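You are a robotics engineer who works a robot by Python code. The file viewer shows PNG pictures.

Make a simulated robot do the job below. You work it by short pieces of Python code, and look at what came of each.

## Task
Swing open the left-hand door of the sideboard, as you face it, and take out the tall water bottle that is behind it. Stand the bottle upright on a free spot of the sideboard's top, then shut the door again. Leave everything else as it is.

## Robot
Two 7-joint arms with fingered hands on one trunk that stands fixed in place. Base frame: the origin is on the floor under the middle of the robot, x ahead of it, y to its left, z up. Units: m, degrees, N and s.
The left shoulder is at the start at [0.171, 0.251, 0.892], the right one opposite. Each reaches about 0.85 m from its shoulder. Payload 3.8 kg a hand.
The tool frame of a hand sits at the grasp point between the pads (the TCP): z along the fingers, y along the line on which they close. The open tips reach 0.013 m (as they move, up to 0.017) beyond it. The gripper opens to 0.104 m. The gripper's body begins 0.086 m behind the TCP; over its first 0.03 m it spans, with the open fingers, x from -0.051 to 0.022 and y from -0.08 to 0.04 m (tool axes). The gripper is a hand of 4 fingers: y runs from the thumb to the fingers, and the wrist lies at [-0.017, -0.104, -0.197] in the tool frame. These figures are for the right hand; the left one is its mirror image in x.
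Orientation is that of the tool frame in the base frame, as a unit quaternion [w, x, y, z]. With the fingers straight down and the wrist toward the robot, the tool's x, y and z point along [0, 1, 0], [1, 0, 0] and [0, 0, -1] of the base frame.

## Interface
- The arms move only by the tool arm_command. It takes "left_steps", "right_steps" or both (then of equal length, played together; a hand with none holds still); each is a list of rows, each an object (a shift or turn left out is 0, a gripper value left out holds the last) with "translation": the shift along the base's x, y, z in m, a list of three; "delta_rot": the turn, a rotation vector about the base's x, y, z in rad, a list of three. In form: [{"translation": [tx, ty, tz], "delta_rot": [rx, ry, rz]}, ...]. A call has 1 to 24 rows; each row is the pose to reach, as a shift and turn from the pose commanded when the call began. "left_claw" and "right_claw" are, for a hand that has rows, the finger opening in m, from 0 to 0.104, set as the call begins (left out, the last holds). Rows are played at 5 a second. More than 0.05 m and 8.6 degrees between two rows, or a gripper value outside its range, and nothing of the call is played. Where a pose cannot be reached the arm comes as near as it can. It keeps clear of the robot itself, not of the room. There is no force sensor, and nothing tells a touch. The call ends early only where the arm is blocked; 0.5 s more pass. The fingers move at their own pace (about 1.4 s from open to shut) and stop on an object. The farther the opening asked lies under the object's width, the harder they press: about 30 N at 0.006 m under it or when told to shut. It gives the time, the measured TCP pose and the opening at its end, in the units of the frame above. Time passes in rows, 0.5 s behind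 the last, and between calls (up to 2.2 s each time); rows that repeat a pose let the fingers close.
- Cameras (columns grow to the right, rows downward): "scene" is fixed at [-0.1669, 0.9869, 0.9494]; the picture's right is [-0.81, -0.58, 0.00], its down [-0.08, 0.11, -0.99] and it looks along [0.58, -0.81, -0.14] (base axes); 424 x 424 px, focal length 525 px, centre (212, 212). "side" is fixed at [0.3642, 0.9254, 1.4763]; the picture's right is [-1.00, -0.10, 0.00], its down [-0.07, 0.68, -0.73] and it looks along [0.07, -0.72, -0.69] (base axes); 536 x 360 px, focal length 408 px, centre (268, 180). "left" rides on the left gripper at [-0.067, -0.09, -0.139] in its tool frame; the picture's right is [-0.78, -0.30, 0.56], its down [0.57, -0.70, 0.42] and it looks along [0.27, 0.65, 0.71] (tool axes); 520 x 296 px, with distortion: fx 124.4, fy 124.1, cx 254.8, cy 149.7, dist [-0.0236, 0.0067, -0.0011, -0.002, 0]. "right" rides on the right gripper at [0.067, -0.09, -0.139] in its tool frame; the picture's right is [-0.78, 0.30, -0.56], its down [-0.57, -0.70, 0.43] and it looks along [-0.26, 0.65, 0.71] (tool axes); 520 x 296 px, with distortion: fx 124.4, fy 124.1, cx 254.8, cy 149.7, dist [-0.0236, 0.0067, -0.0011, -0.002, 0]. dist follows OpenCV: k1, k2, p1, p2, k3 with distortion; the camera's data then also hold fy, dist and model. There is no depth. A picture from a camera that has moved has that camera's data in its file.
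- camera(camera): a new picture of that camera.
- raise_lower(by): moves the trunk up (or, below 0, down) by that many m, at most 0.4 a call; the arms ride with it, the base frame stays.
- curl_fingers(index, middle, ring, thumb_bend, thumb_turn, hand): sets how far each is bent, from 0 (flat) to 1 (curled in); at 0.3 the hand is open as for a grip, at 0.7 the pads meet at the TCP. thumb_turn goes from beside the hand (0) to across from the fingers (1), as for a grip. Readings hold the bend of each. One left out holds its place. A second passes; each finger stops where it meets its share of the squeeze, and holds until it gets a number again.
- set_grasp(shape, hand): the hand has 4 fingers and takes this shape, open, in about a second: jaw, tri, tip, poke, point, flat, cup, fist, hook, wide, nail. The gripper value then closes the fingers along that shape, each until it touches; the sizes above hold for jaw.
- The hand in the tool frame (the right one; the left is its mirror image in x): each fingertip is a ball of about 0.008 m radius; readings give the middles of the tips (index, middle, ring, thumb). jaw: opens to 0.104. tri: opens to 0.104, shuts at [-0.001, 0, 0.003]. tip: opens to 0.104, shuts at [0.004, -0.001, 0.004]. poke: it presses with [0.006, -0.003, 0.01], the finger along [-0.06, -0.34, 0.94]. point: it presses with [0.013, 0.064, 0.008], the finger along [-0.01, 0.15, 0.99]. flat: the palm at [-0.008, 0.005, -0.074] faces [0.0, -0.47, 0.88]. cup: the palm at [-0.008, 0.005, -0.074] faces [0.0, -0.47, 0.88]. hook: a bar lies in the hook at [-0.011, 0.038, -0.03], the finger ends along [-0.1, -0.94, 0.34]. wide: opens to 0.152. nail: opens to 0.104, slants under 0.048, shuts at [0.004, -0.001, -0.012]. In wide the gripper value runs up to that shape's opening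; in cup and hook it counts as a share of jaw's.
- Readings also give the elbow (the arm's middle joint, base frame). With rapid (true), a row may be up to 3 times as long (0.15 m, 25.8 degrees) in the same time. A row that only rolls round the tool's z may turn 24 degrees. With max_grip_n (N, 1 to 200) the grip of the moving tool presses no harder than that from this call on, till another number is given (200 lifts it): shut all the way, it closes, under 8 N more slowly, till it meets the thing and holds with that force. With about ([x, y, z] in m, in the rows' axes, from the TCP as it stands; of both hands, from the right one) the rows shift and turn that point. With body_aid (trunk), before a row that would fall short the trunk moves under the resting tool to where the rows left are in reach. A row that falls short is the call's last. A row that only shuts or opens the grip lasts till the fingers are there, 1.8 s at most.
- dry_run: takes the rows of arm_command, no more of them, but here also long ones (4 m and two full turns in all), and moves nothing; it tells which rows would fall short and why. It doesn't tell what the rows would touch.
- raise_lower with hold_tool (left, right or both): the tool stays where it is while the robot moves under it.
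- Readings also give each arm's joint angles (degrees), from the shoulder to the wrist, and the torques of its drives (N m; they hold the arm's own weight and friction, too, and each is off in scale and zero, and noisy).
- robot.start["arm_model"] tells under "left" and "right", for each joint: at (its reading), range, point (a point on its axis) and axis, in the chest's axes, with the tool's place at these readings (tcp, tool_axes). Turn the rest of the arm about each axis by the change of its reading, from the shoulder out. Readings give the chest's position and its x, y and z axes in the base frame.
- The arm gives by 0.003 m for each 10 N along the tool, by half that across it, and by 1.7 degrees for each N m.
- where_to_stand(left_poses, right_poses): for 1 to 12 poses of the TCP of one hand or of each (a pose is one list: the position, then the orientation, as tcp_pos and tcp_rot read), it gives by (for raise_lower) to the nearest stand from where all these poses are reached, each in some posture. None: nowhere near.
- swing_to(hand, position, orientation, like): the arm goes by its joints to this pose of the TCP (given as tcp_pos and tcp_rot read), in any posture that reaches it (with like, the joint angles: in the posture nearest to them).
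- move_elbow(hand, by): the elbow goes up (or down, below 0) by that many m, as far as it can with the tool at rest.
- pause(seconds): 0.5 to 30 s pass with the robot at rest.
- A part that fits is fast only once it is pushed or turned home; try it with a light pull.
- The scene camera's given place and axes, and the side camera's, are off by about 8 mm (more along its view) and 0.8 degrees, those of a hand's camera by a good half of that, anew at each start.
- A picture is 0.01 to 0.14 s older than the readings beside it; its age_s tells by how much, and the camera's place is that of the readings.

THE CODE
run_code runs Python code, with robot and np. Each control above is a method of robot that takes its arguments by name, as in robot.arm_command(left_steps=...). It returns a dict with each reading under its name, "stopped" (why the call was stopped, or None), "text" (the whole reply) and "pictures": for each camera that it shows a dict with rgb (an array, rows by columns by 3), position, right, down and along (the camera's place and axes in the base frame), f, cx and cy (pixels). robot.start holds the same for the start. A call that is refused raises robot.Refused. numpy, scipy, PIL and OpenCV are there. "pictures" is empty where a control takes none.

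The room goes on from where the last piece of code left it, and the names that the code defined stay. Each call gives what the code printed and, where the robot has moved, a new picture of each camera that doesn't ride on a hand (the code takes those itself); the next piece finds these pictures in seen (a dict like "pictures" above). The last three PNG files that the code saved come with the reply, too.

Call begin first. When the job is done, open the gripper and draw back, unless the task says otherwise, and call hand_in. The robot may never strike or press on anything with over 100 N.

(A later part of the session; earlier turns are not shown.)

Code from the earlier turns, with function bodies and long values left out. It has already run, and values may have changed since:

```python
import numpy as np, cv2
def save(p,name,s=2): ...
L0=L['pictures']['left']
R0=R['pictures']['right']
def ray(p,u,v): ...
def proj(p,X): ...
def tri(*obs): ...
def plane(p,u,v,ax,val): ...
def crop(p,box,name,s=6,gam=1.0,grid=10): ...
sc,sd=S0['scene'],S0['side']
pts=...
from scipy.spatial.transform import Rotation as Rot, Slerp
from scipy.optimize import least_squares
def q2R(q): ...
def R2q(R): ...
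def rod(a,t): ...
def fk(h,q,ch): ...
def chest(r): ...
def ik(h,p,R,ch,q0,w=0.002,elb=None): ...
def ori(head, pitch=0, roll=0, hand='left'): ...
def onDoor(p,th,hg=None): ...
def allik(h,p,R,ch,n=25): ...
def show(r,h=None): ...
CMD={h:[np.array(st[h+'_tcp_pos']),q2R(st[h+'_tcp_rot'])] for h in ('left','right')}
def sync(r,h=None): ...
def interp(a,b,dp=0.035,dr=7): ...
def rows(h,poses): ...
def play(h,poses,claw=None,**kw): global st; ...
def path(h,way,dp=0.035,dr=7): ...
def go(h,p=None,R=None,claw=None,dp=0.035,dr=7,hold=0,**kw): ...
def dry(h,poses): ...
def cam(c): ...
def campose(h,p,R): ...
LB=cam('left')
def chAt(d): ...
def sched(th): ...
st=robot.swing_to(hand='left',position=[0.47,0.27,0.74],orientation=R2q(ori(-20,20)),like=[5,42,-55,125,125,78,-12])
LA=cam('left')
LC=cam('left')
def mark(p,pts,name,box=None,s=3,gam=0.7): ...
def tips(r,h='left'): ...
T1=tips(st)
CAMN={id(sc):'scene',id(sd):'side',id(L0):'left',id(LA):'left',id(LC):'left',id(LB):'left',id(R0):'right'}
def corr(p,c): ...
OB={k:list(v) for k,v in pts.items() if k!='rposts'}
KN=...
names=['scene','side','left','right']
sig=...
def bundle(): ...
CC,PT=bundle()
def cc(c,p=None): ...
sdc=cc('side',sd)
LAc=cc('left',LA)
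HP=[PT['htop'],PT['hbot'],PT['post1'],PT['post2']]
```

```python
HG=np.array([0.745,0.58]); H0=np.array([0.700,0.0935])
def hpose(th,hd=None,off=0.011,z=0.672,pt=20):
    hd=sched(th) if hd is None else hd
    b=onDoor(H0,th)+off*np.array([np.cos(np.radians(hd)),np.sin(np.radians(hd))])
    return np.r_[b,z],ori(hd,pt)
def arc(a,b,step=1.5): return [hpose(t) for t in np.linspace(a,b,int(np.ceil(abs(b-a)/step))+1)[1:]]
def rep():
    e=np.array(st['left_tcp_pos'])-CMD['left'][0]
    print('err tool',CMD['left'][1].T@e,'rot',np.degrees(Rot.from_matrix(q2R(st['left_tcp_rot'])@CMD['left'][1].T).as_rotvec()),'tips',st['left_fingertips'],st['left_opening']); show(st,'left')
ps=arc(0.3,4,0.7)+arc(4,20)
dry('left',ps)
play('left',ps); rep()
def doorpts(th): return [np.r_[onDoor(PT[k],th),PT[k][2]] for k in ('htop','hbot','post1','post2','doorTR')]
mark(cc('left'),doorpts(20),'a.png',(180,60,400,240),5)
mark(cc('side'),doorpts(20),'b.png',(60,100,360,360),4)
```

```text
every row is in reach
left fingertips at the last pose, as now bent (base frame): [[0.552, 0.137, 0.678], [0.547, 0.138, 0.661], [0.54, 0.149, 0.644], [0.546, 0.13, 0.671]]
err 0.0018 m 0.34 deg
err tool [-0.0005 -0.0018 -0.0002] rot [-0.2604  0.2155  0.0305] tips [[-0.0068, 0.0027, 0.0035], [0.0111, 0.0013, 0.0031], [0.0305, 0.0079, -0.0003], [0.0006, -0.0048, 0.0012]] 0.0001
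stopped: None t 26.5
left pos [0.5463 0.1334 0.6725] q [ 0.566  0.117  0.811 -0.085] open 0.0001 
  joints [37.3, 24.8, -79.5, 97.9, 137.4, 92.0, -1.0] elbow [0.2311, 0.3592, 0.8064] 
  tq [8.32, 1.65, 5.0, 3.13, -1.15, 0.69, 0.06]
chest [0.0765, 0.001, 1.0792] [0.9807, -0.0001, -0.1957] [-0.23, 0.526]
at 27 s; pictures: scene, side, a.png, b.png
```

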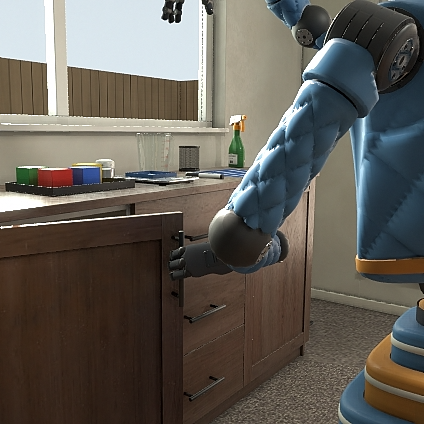

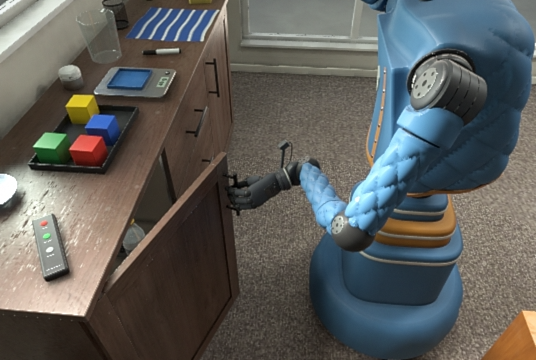

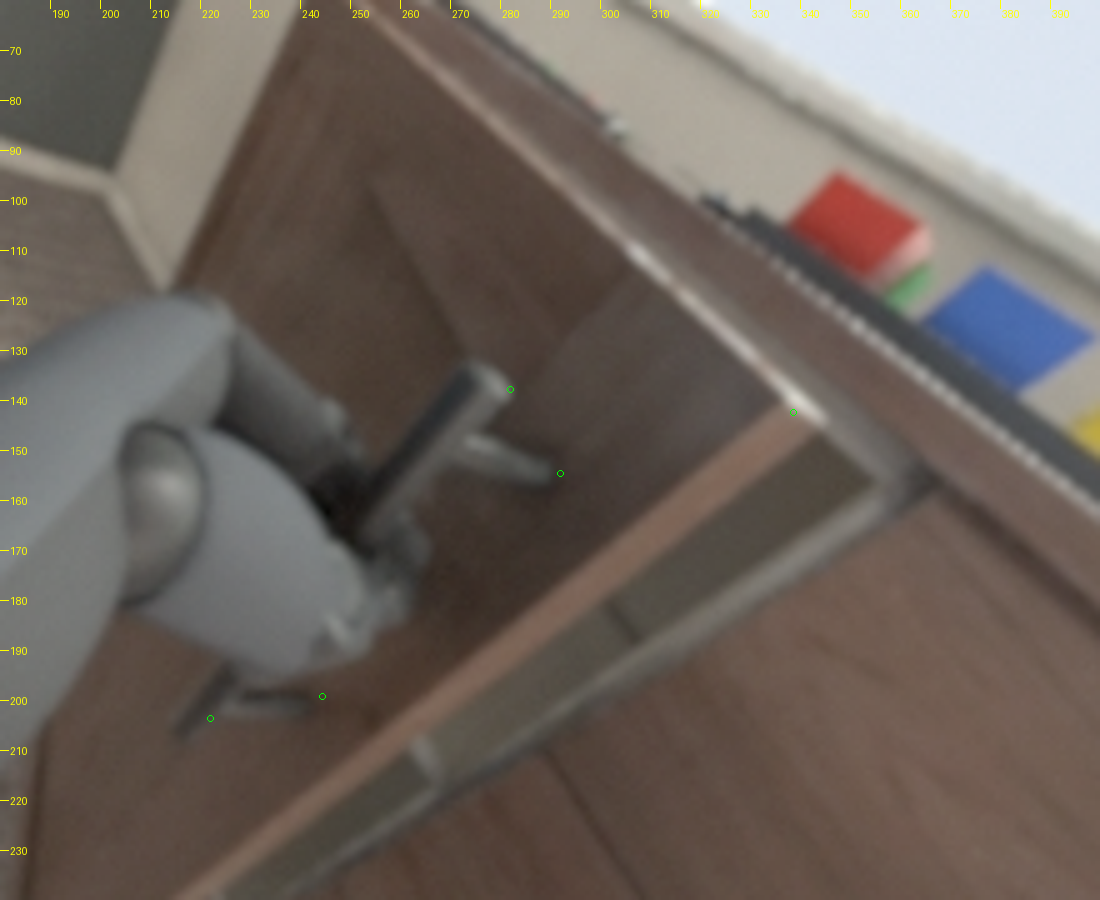

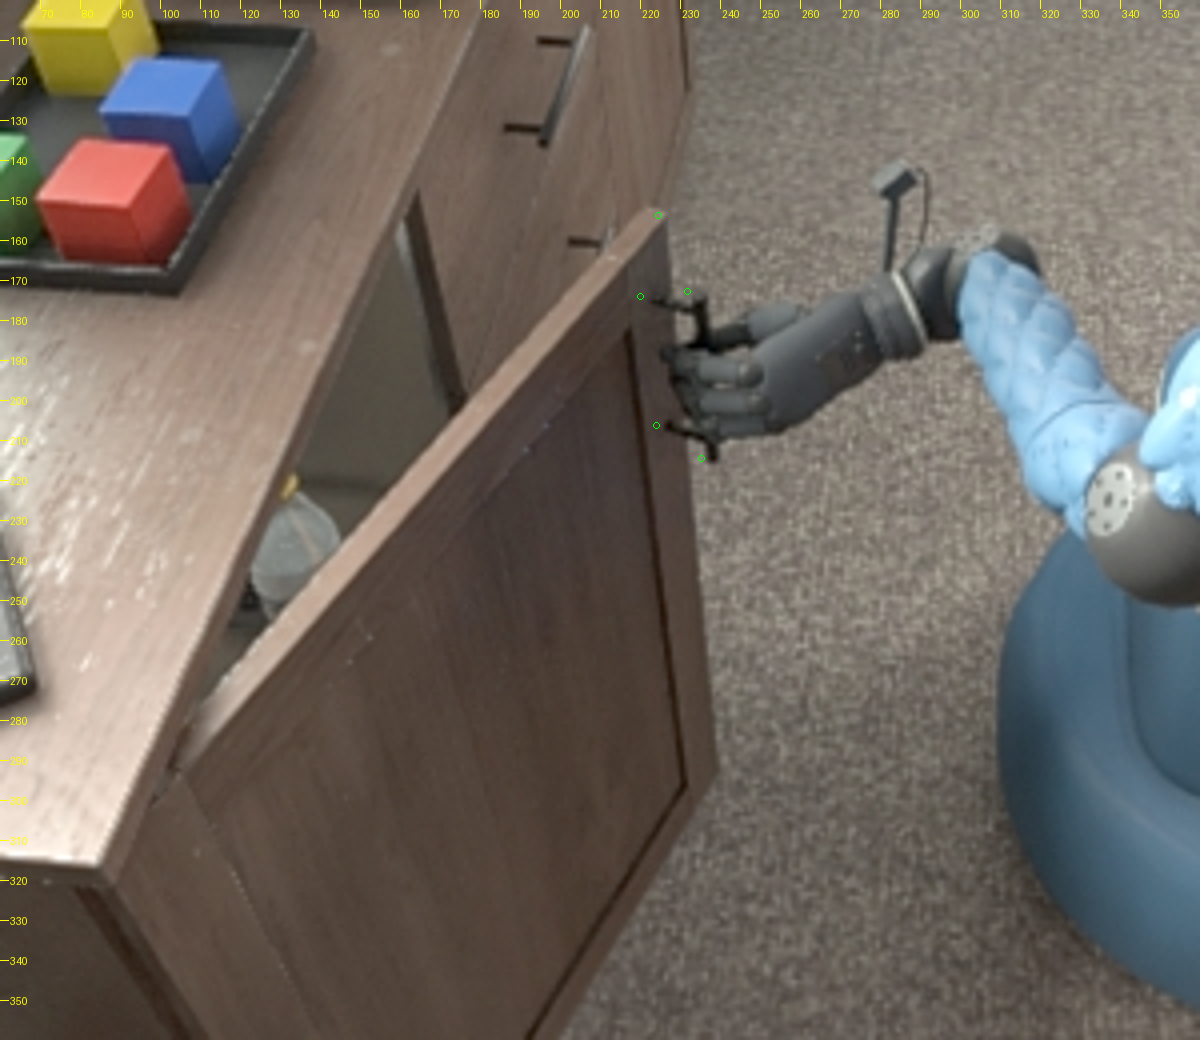

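```python
ps=arc(20,45)
dry('left',ps)
play('left',ps); rep()
mark(cc('left'),doorpts(45),'a.png',(180,60,400,240),5)
mark(cc('side'),doorpts(45),'b.png',(100,130,420,360),4)
```

```text
every row is in reach
left fingertips at the last pose, as now bent (base frame): [[0.385, 0.262, 0.678], [0.379, 0.264, 0.661], [0.373, 0.275, 0.645], [0.377, 0.258, 0.671]]
err 0.0019 m 0.46 deg
err tool [-0.0008 -0.0008 -0.0015] rot [0.0739 0.4534 0.0243] tips [[-0.0068, 0.0027, 0.0035], [0.0111, 0.0013, 0.0031], [0.0303, 0.0062, -0.0014], [0.0006, -0.0048, 0.0012]] 0.0001
stopped: None t 30.3
left pos [0.3772 0.262  0.6733] q [ 0.549  0.222  0.791 -0.156] open 0.0001 
  joints [23.4, 60.5, -91.9, 121.3, 117.4, 84.3, 15.7] elbow [0.13, 0.5174, 0.8965] 
  tq [3.05, 7.58, 3.48, 3.52, -1.15, 0.82, 0.07]
chest [0.0768, 0.0011, 1.0788] [0.9808, -0.0003, -0.1949] [-0.23, 0.526]
at 30 s; pictures: scene, side, a.png, b.png
```

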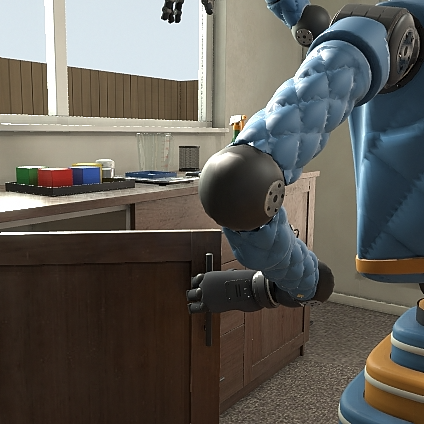

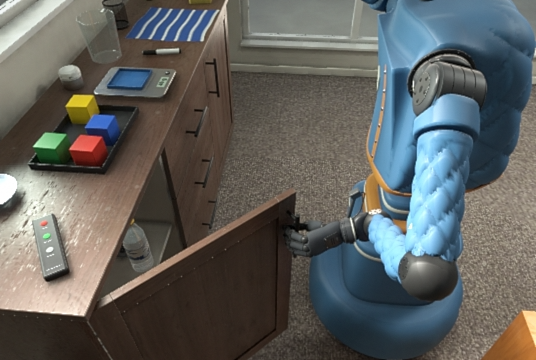

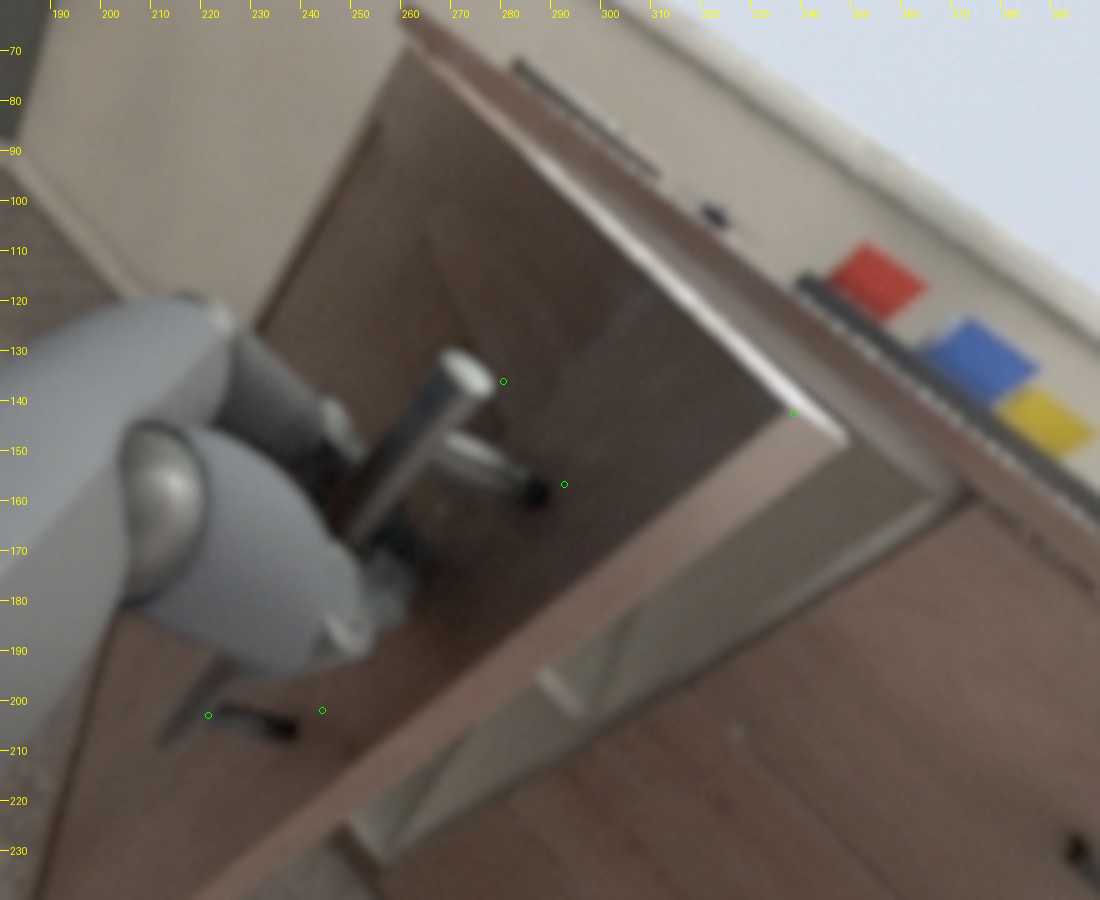

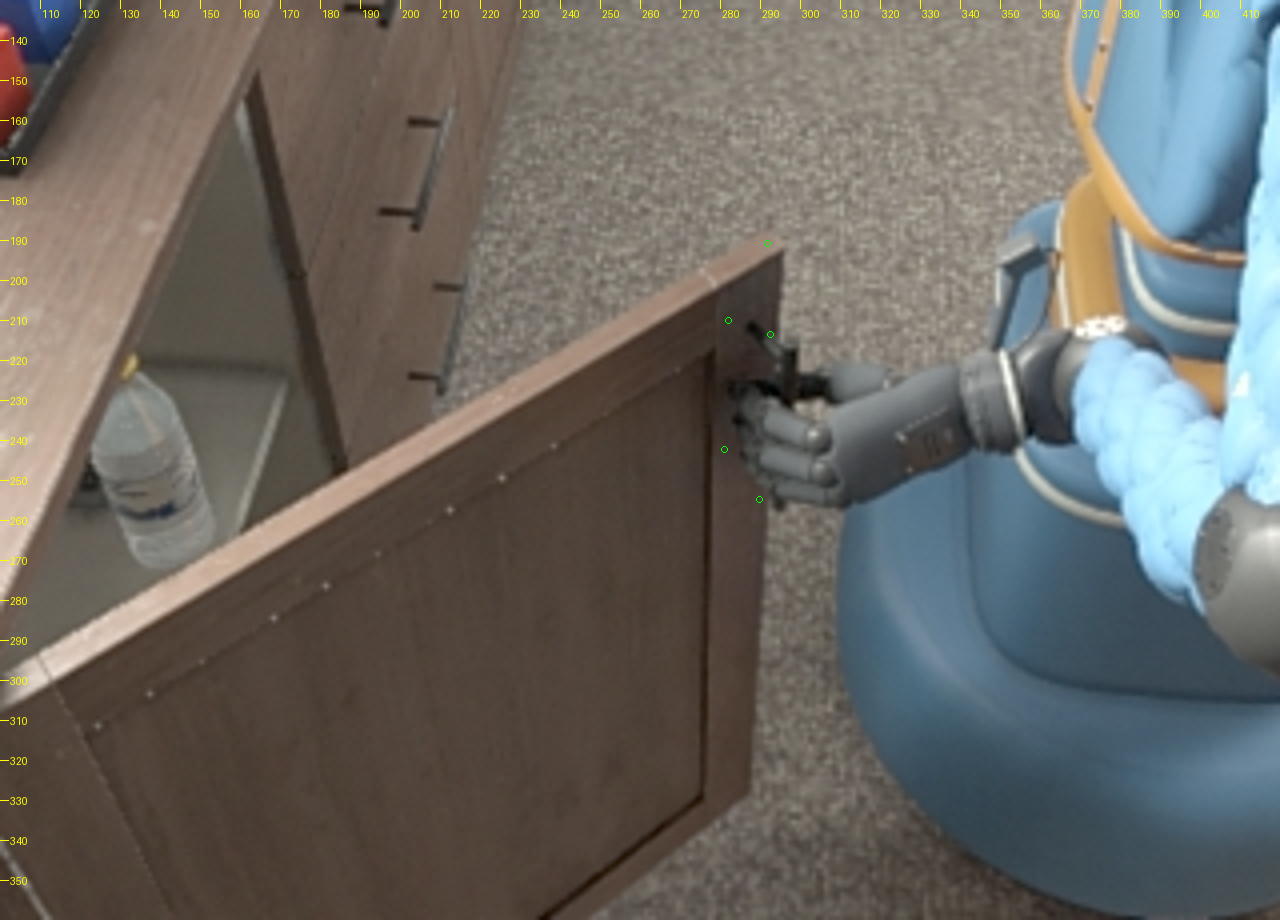

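```python
l=cc('left'); s_=cc('side'); c_=cc('scene')
crop(c_,(170,215,250,360),'a.png',8,0.6); crop(s_,(265,180,335,265),'b.png',12,0.6)
print(tri((l,273.3,134.3),(s_,297,217.5)), tri((l,287,158.5),(s_,287.7,211.3)), tri((l,238,206),(s_,286,244)))
print(doorpts(45))
```

```text
(array([0.3584, 0.2741, 0.739 ]), [0.0021, 0.0021]) (array([0.3809, 0.2448, 0.7225]), [0.0006, 0.0006]) (array([0.3815, 0.2455, 0.592 ]), [0.0003, 0.0003])
[array([0.3684, 0.2669, 0.7411]), array([0.3693, 0.2688, 0.5769]), array([0.3953, 0.2417, 0.7233]), array([0.3953, 0.2427, 0.5948]), array([0.3734, 0.2219, 0.7734])]
at 30 s; pictures: a.png, b.png
```

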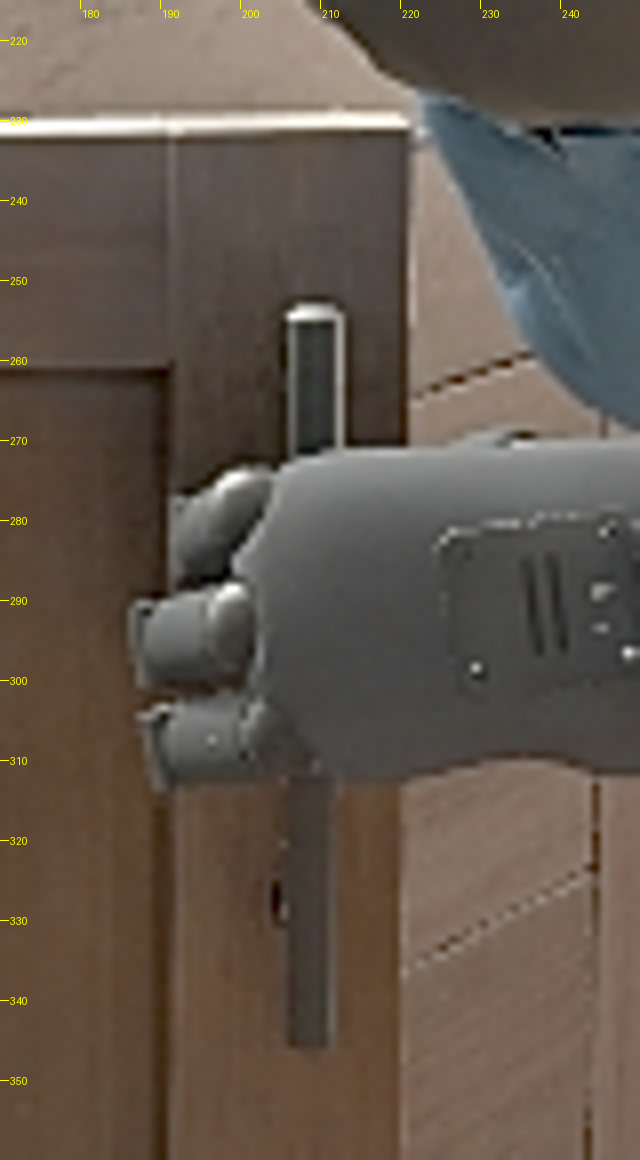

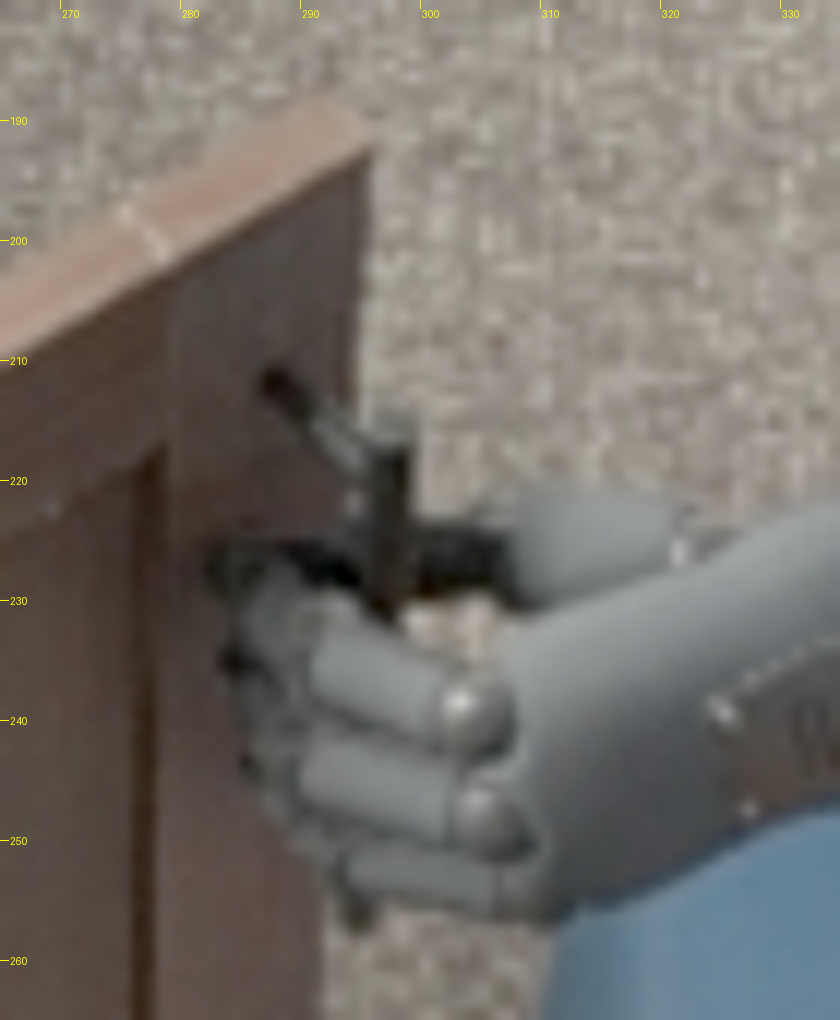

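```python
HG=np.array([0.737,0.582])
def sched(th): return np.interp(th,[0,30,46,60,80],[0,-25,-32,-40,-52])
ths=list(np.arange(46.5,74,1.5))+[74.8,75.9,76.8,77.6,78.3,78.9,79.4,79.7,79.9,80,80]
ps=[hpose(t,off=0.013) for t in ths]
print(CMD['left'][0],ps[0][0])
print(robot.dry_run(left_steps=rows('left',ps[::2]))['text'])
play('left',ps[:12]); rep()
play('left',ps[12:]); rep()
l=cc('left'); s_=cc('side')
mark(l,doorpts(80),'a.png',(180,60,400,240),5)
mark(s_,doorpts(80),'b.png',(100,130,480,360),3)
```

```text
[0.3786 0.2621 0.672 ] [0.3682 0.2656 0.672 ]
every row is in reach
left fingertips at the last pose, as now bent (base frame): [[0.263, 0.522, 0.678], [0.258, 0.525, 0.661], [0.256, 0.537, 0.645], [0.254, 0.52, 0.671]]
err 0.0017 m 0.33 deg
err tool [0.0004 0.0012 0.0011] rot [-0.0063  0.3098  0.099 ] tips [[-0.0071, 0.0037, 0.0027], [0.0113, 0.0029, 0.0031], [0.0303, 0.0062, -0.0014], [0.0009, -0.0024, 0.001]] 0.0001
stopped: None t 33.8
left pos [0.2961 0.3848 0.6712] q [ 0.534  0.291  0.767 -0.205] open 0.0001 
  joints [17.6, 80.7, -99.1, 112.5, 95.9, 77.7, 44.9] elbow [0.0969, 0.5649, 0.9949] 
  tq [0.31, 11.28, 0.45, 2.59, -0.61, 0.84, -0.07]
chest [0.0765, 0.0015, 1.0775] [0.9805, -0.0003, -0.1963] [-0.23, 0.526]
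err 0.0008 m 0.35 deg
err tool [-0.0004  0.0003  0.0006] rot [-0.137   0.2811 -0.1565] tips [[-0.0071, 0.0037, 0.0027], [0.0107, 0.0017, 0.0035], [0.0303, 0.0062, -0.0014], [0.0009, -0.0024, 0.001]] 0.0001
stopped: None t 37.6
left pos [0.2582 0.523  0.6722] q [ 0.514  0.359  0.737 -0.254] open 0.0001 
  joints [14.3, 85.7, -99.8, 84.2, 77.4, 80.7, 77.7] elbow [0.0877, 0.5689, 1.0213] 
  tq [-0.94, 15.18, -0.05, -0.43, 0.03, 1.01, -0.13]
chest [0.0765, 0.0018, 1.0775] [0.9806, -0.0004, -0.1962] [-0.23, 0.526]
at 38 s; pictures: scene, side, a.png, b.png
```

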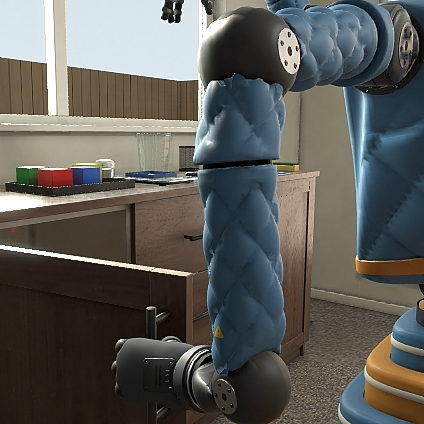

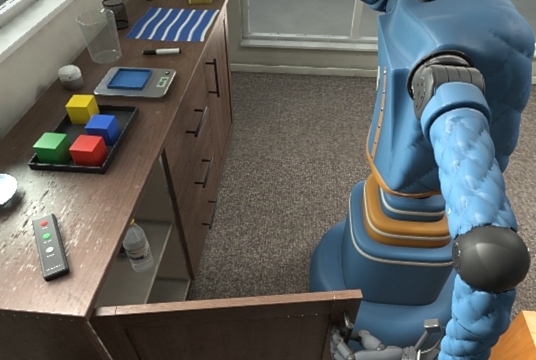

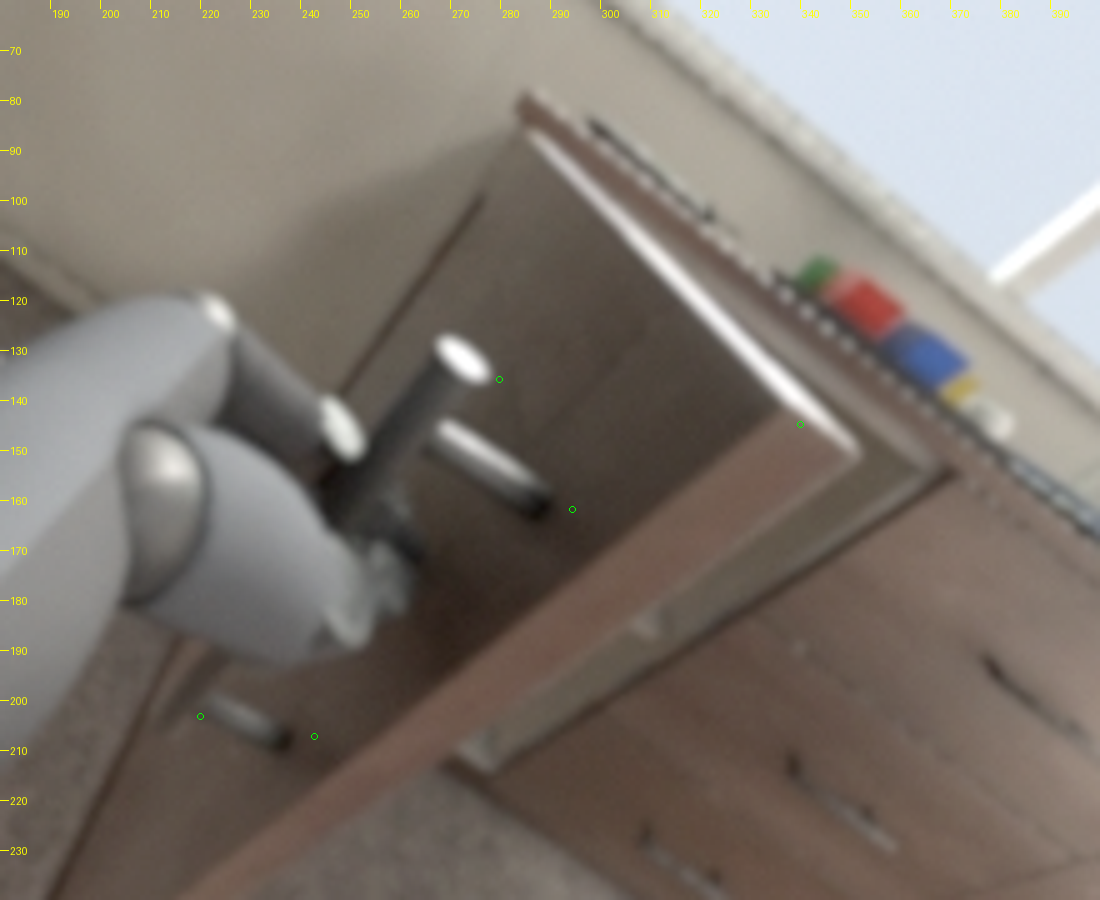

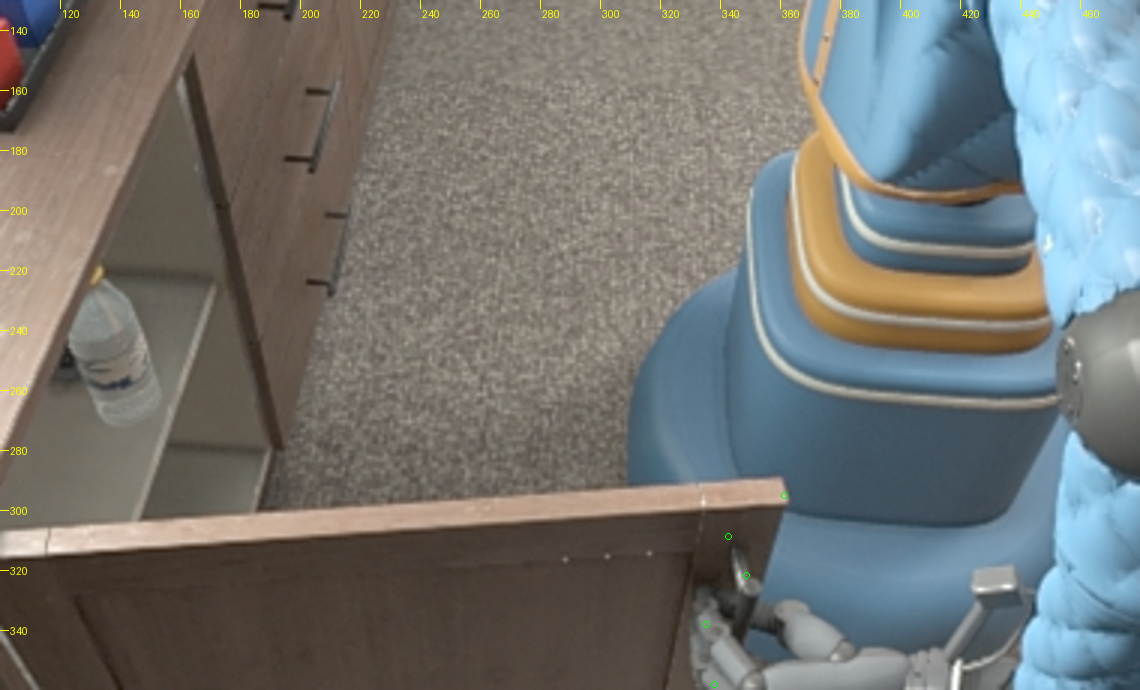

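```python
p0=CMD['left'][0].copy(); b=np.array([np.cos(np.radians(-52)),np.sin(np.radians(-52)),0])
go('left',p0-0.007*b,dp=0.002)
go('left',claw=0.036,hold=3); print(st['left_fingertips'])
mark(cc('left'),doorpts(81),'a.png',(180,60,400,240),4)
go('left',p0-0.075*b,dp=0.012); show(st,'left')
mark(cc('left'),doorpts(81),'b.png',(180,60,400,240),4)
```

```text
err 0.0013 m 0.42 deg
err 0.0005 m 0.45 deg
[[-0.0088, 0.0258, 0.004], [0.0106, 0.0262, 0.0031], [0.0322, 0.0258, 0.001], [-0.0001, -0.0269, 0.0033]]
err 0.0025 m 0.45 deg
stopped: None t 42.3
left pos [0.2105 0.5848 0.6721] q [ 0.513  0.359  0.738 -0.254] open 0.036 
  joints [8.0, 81.4, -102.4, 67.0, 79.0, 91.7, 88.4] elbow [0.0853, 0.5662, 0.9983] 
  tq [-1.79, 14.98, -1.12, -2.31, 0.33, 1.1, -0.09]
chest [0.0764, 0.0019, 1.0776] [0.9806, -0.0004, -0.1961] [-0.23, 0.526]
at 42 s; pictures: scene, side, a.png, b.png
```

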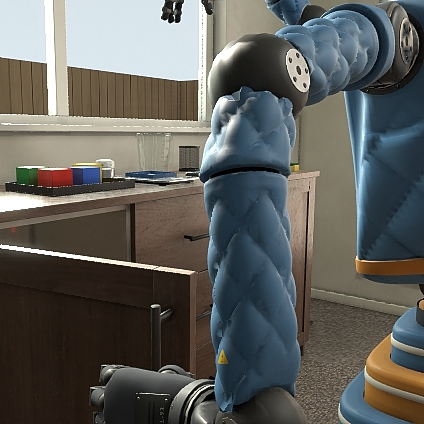

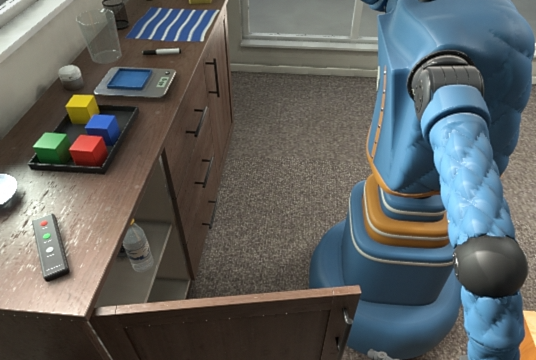

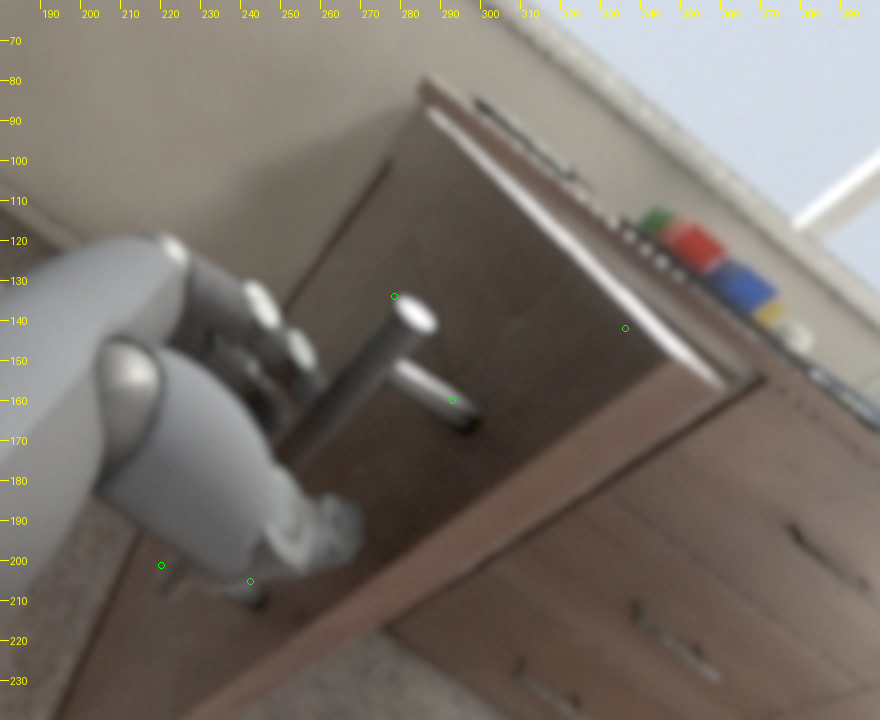

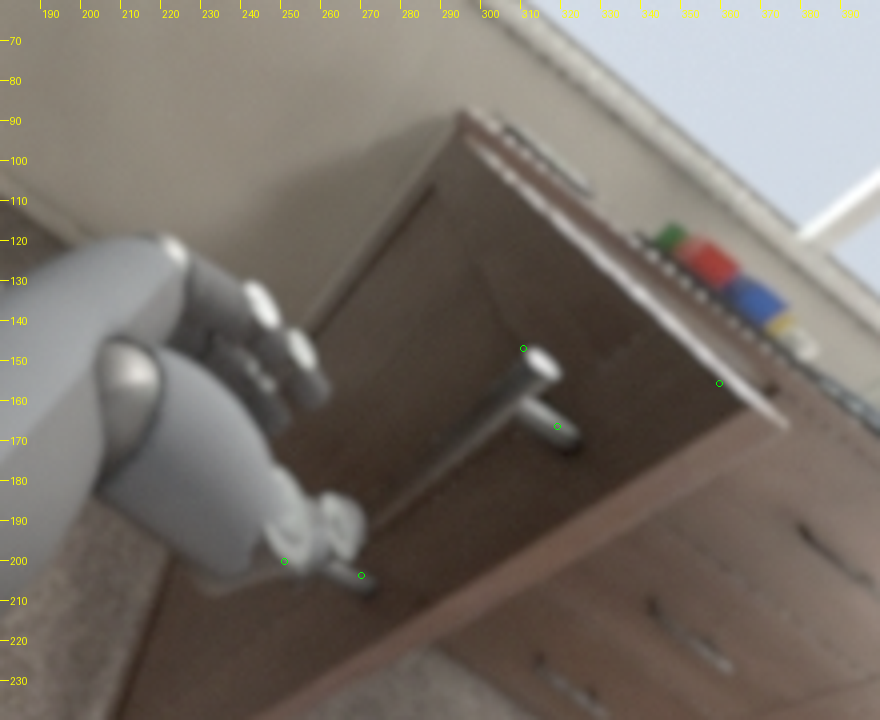

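```python
s_=cc('side'); crop(s_,(100,200,200,310),'a.png',10,0.6)
sh=plane(s_,171.5,224.5,1,0.075); print('shelf corner',sh, plane(s_,144.5,303,2,sh[2]), 'base',plane(s_,143.5,263,2,sh[2]))
way=[([0.21,0.585,0.90],ori(-52,20)),([0.48,0.52,0.90],ori(-35,20)),([0.60,0.33,0.88],ori(-25,20))]
ps=path('left',way,0.04); print(len(ps))
dry('left',ps)
```

```text
shelf corner [0.7692 0.075  0.4313] [0.7706 0.3639 0.4313] base [0.815  0.2326 0.4313]
19
left hand would fall short: row 18, 19 (row 18: joint 5 at its end (1 is at the shoulder); short by 0.013 m and 1.0 degrees; another posture of the arm reaches the last pose; with body_aid the robot looks for a place from which the rows are in reach)
left fingertips at the last pose, as now bent (base frame): [[0.618, 0.351, 0.888], [0.611, 0.354, 0.869], [0.602, 0.358, 0.85], [0.592, 0.305, 0.88]]
at 42 s; pictures: scene, side, a.png
```

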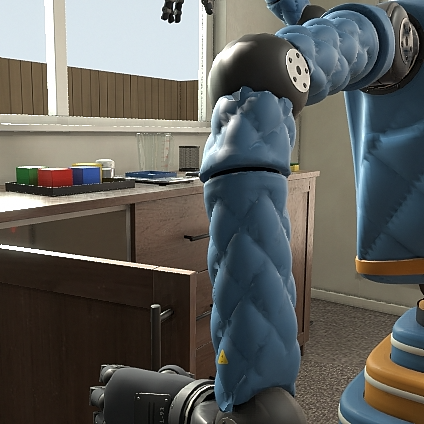

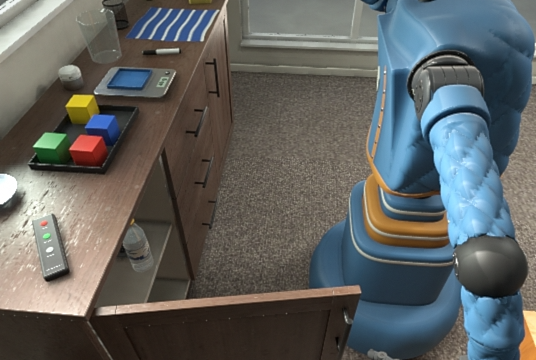

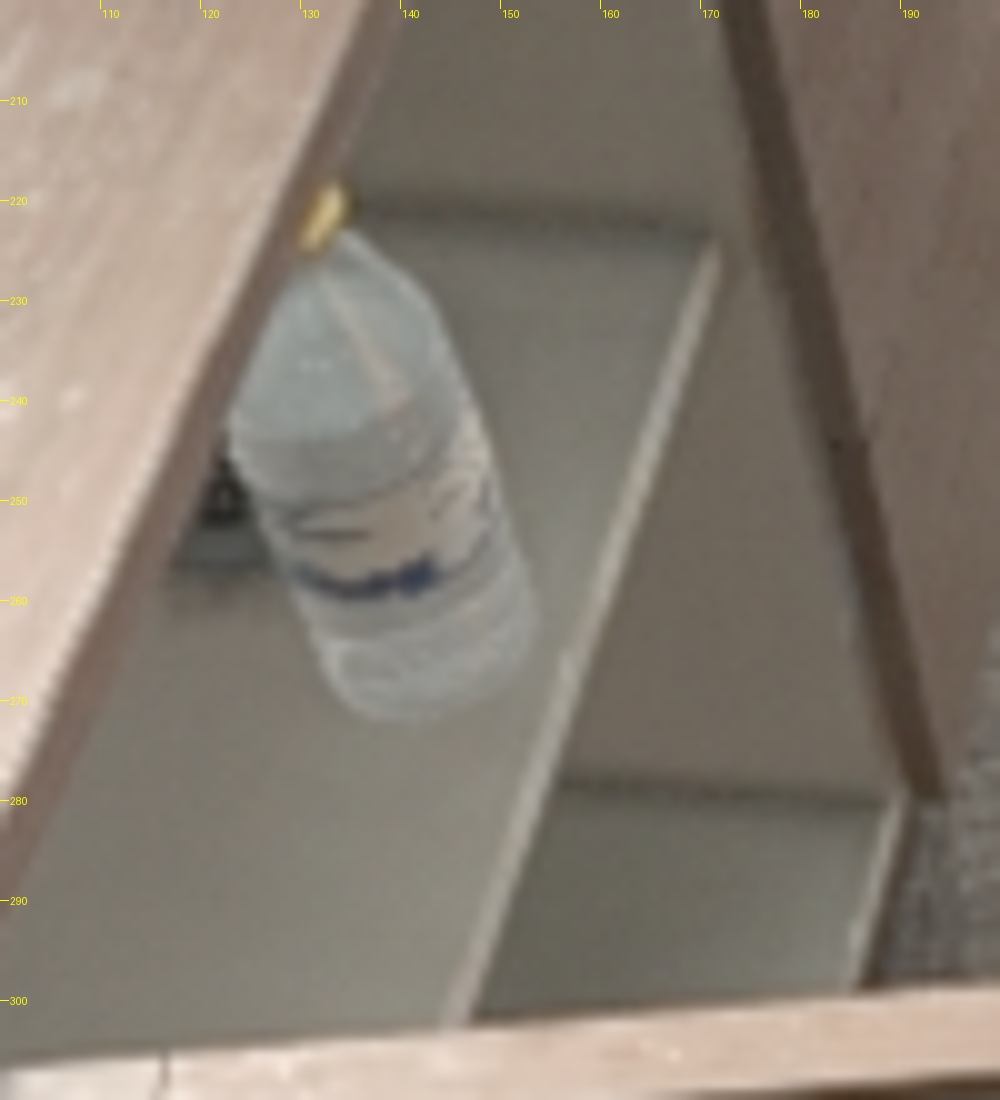

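```python
way=[([0.21,0.585,0.88],ori(-52,15)),([0.50,0.50,0.88],ori(-35,10)),([0.56,0.38,0.87],ori(-28,10))]
ps=path('left',way,0.04); dry('left',ps)
play('left',ps); show(st,'left')
ch=chest(st); q=np.array(st['left_joint angles'])
for p,R in [([0.60,0.30,0.80],ori(-20,10)),([0.62,0.27,0.68],ori(-15,15))]:
    q,e=ik('left',np.array(p),R,ch,q); P=fk('left',q,ch)[2]; print(q.round(0),round(e,3),P[3],P[5])
for d in (0.05,0,-0.04):
  for hd,pt in ((-10,0),(-25,0),(-25,10)):
    q=np.array([38,4,-49,69,133,62,-21.]); print('d',d,hd,pt)
    for x in (0.62,0.72,0.83):
        q,e=ik('left',np.array([x,0.233,0.55]),ori(hd,pt),chAt(d),q); P=fk('left',q,chAt(d))[2]; print('   ',x,q.round(0),round(e,3),P[3],P[5])
```

```text
every row is in reach
left fingertips at the last pose, as now bent (base frame): [[0.578, 0.401, 0.879], [0.574, 0.402, 0.859], [0.568, 0.406, 0.839], [0.55, 0.355, 0.87]]
err 0.0019 m 0.53 deg
stopped: None t 46.3
left pos [0.5614 0.3796 0.8688] q [ 0.62   0.185  0.746 -0.156] open 0.036 
  joints [26.6, 79.8, -49.8, 126.4, 147.1, 56.2, 12.3] elbow [0.1309, 0.5641, 1.0055] 
  tq [5.7, 9.63, 6.45, 2.16, -1.02, 0.14, -0.04]
chest [0.0764, 0.0024, 1.0818] [0.9811, -0.0002, -0.1937] [-0.23, 0.526]
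[ 29.  50. -53. 114. 140.  68.  -2.] 0.0 [0.1795 0.4844 0.8717] [0.3797 0.269  0.8176]
[ 31.  34. -58.  90. 133.  67.   3.] 0.0 [0.2009 0.4109 0.819 ] [0.4054 0.2194 0.7146]
d 0.05 -10 0
    0.62 [ 26.  22. -48.  86. 104.  71.  16.] 0.0 [0.1993 0.3499 0.6393] [0.4083 0.1643 0.5332]
    0.72 [ 39.  13. -44.  65. 104.  61.  20.] 0.0 [0.2708 0.3042 0.6488] [0.5083 0.1643 0.5332]
    0.83 [ 65.  -5. -38.  11.  86.  51.  47.] 0.063 [0.3895 0.2075 0.7337] [0.6139 0.1668 0.5403]
d 0.05 -25 0
    0.62 [ 26.  32. -51.  90. 103.  59.  24.] 0.0 [0.197  0.4023 0.6611] [0.3978 0.2214 0.5332]
    0.72 [ 38.  23. -47.  70. 102.  48.  27.] 0.0 [0.262  0.3554 0.6591] [0.4978 0.2214 0.5332]
    0.83 [ 60.   6. -49.  25.  84.  41.  54.] 0.0 [0.3706 0.2655 0.7097] [0.6078 0.2214 0.5331]
d 0.05 -25 10
    0.62 [ 23.  32. -45.  98. 116.  55.   4.] 0.0 [0.1821 0.4061 0.6609] [0.3978 0.2214 0.5676]
    0.72 [ 35.  23. -41.  79. 117.  44.   3.] 0.0 [0.2491 0.3615 0.6564] [0.4978 0.2214 0.5676]
    0.83 [ 54.  10. -37.  45. 102.  32.  18.] 0.0 [0.3445 0.2922 0.6901] [0.6078 0.2213 0.5676]
d 0 -10 0
    0.62 [ 25.  25. -45. 102. 106.  73.   6.] 0.0 [0.1969 0.3678 0.5901] [0.4083 0.1643 0.5332]
    0.72 [ 37.  17. -40.  84. 109.  63.   7.] 0.0 [0.2654 0.3287 0.5912] [0.5083 0.1643 0.5332]
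    0.83 [ 54.   7. -36.  54. 103.  53.  16.] 0.0 [0.3555 0.2725 0.6258] [0.6183 0.1643 0.5332]
d 0 -25 0
    0.62 [ 24.  35. -45. 105. 108.  59.  13.] 0.0 [0.1908 0.4208 0.6157] [0.3978 0.2214 0.5332]
    0.72 [ 36.  27. -42.  89. 110.  49.  12.] 0.0 [0.2553 0.3804 0.6062] [0.4978 0.2214 0.5332]
    0.83 [ 52.  15. -37.  61. 101.  37.  21.] 0.0 [0.3401 0.3195 0.6234] [0.6078 0.2214 0.5332]
d 0 -25 10
    0.62 [ 21.  34. -40. 112. 121.  57.  -7.] 0.0 [0.1789 0.4196 0.6144] [0.3978 0.2214 0.5676]
    0.72 [ 35.  27. -38.  96. 127.  49. -10.] 0.0 [0.2507 0.385  0.607 ] [0.4978 0.2214 0.5676]
    0.83 [ 50.  16. -33.  69. 123.  36.  -9.] 0.0 [0.3323 0.325  0.6201] [0.6078 0.2214 0.5676]
d -0.04 -10 0
    0.62 [ 24.  25. -41. 113. 107.  73.  -3.] 0.0 [0.1942 0.3723 0.549 ] [0.4083 0.1643 0.5332]
    0.72 [ 37.  19. -38.  97. 112.  65.  -3.] 0.0 [0.2665 0.3395 0.5468] [0.5083 0.1643 0.5332]
    0.83 [ 52.  10. -33.  72. 110.  54.   2.] 0.0 [0.3502 0.2915 0.5697] [0.6183 0.1643 0.5332]
d -0.04 -25 0
    0.62 [ 22.  36. -40. 116. 111.  59.   4.] 0.0 [0.1877 0.4292 0.5784] [0.3978 0.2214 0.5332]
    0.72 [ 35.  29. -37. 101. 117.  50.   1.] 0.0 [0.2545 0.3924 0.5643] [0.4978 0.2214 0.5332]
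    0.83 [ 50.  18. -33.  77. 114.  38.   4.] 0.0 [0.3353 0.3382 0.5721] [0.6078 0.2214 0.5332]
d -0.04 -25 10
    0.62 [ 21.  37. -37. 123. 125.  60. -14.] 0.0 [0.1849 0.4309 0.5796] [0.3978 0.2214 0.5676]
    0.72 [ 35.  29. -35. 107. 133.  52. -19.] 0.0 [0.2549 0.3957 0.5661] [0.4978 0.2214 0.5676]
    0.83 [ 49.  18. -30.  83. 134.  40. -23.] 0.0 [0.3328 0.3387 0.5709] [0.6078 0.2214 0.5676]
at 46 s; pictures: scene, side
```

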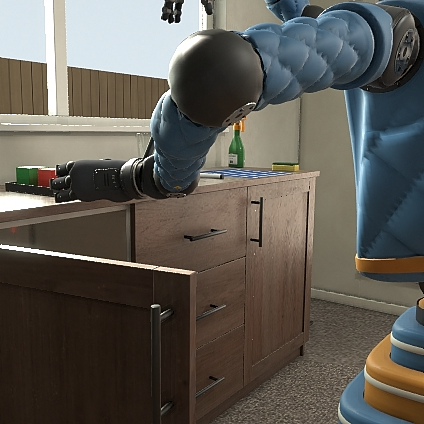

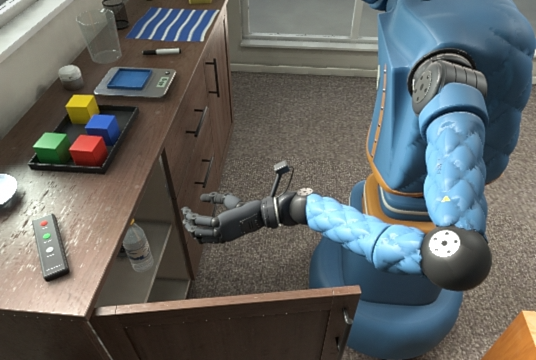

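```python
def doorclear(P,th=80):
    # distance of arm centre line to the door slab
    a=onDoor([0.748,0.582],th); b=onDoor([0.748,0.065],th); best=9
    for u,v in zip(P[:-1],P[1:]):
        for s in np.linspace(0,1,15):
            x=u+(v-u)*s; t=np.clip((x[:2]-a)@(b-a)/((b-a)@(b-a)),0,1)
            best=min(best,np.hypot(np.linalg.norm(x[:2]-a-t*(b-a)),max(0,x[2]-0.775)))
    return round(best-0.011,3)
def armpts(r=None):
    r=st if r is None else r
    a,B,P=fk('left',r['left_joint angles'],chest(r)); return [P[1],P[3],P[5],a]
st=robot.move_elbow(hand='left',by=-0.07); show(st,'left'); print(doorclear(armpts()))
go('left',[0.62,0.27,0.82],ori(-18,8)); show(st,'left'); print(doorclear(armpts()))
st=robot.move_elbow(hand='left',by=-0.12); show(st,'left'); print(doorclear(armpts()))
```

```text
stopped: None t 47.7
left pos [0.5613 0.38   0.8687] q [ 0.62   0.185  0.746 -0.157] open 0.036 
  joints [-2.1, 65.9, -12.3, 126.7, 151.5, 47.3, -6.4] elbow [0.0929, 0.5407, 0.9346] 
  tq [4.92, 9.17, 6.57, 3.65, -1.07, -0.17, -0.06]
chest [0.0756, 0.0024, 1.0789] [0.9806, -0.0003, -0.1959] [-0.23, 0.526]
0.128
err 0.0013 m 0.14 deg
stopped: None t 49.1
left pos [0.6213 0.2698 0.8203] q [ 0.648  0.117  0.746 -0.103] open 0.0364 
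  joints [20.4, 32.8, -33.4, 113.4, 136.2, 62.0, -20.4] elbow [0.1609, 0.4109, 0.8016] 
  tq [6.69, 3.78, 4.13, 5.41, -0.98, -0.54, -0.04]
chest [0.0758, 0.0019, 1.079] [0.9806, -0.0003, -0.1961] [-0.23, 0.526]
0.091
stopped: None t 50.3
left pos [0.6193 0.2695 0.8199] q [ 0.647  0.118  0.746 -0.104] open 0.0364 
  joints [10.3, 9.6, -10.9, 113.3, 135.5, 42.7, -44.6] elbow [0.1145, 0.2977, 0.7577] 
  tq [5.84, 1.32, 1.71, 6.36, -0.77, -1.01, -0.04]
chest [0.076, 0.001, 1.0797] [0.9807, -0.0001, -0.1955] [-0.23, 0.526]
0.193
at 50 s; pictures: scene, side
```

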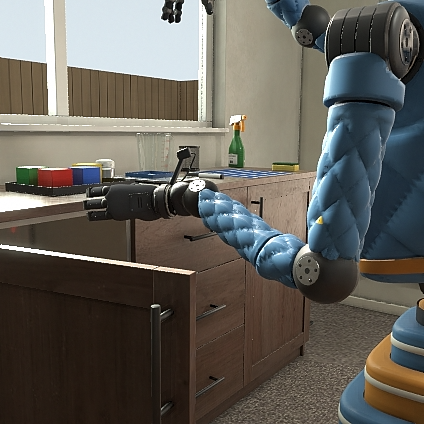

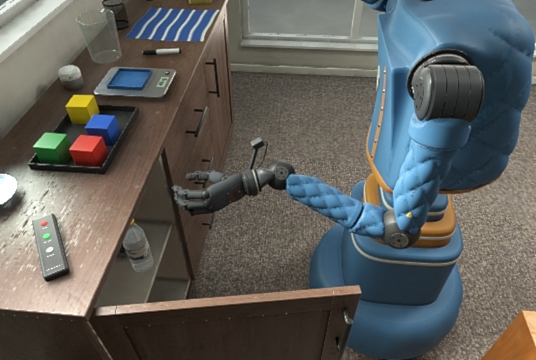

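```python
sync(st,'right'); go('right',CMD['right'][0]+[-0.04,-0.14,0])
st=robot.raise_lower(by=-0.09); show(st,'left'); print(doorclear(armpts()))
sync(st)
LD=cam('left')
st=robot.raise_lower(by=-0.09); show(st); print(doorclear(armpts()))
sync(st)
LE=cam('left'); crop(LD,(180,60,520,296),'a.png',4,0.7); crop(LE,(180,60,520,296),'b.png',4,0.7)
```

```text
err 0.0016 m 0.26 deg
stopped: None t 54.0
left pos [0.62   0.2695 0.7327] q [ 0.648  0.118  0.746 -0.102] open 0.0364 
  joints [12.3, 19.6, -17.6, 120.4, 133.1, 51.3, -35.1] elbow [0.1315, 0.3492, 0.677] 
  tq [4.72, 1.17, 2.35, 5.82, -0.93, -0.85, -0.05]
chest [0.1134, 0.0005, 0.9885] [0.9557, -0.0001, -0.2945] [-0.14, 0.616]
0.149
stopped: None t 55.6
left pos [0.6209 0.2699 0.6423] q [ 0.647  0.117  0.746 -0.102] open 0.0364 
  joints [13.0, 23.8, -19.4, 127.5, 130.5, 54.9, -31.5] elbow [0.1399, 0.3716, 0.5934] 
  tq [3.91, 1.94, 2.17, 6.08, -1.04, -0.81, -0.03]
right pos [ 0.5536 -0.1126  1.0398] q [0.002 0.707 0.707 0.   ] open 0.1035 
  joints [145.2, 26.0, -62.1, 96.7, 87.0, -115.7, 68.6] elbow [0.4191, -0.3706, 1.0614] 
  tq [12.59, -0.57, 3.91, 1.26, -0.68, 0.25, 0.03]
chest [0.1579, 0.0015, 0.8997] [0.9123, -0.0001, -0.4096] [-0.05, 0.706]
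0.127
at 56 s; pictures: scene, side, a.png, b.png
```

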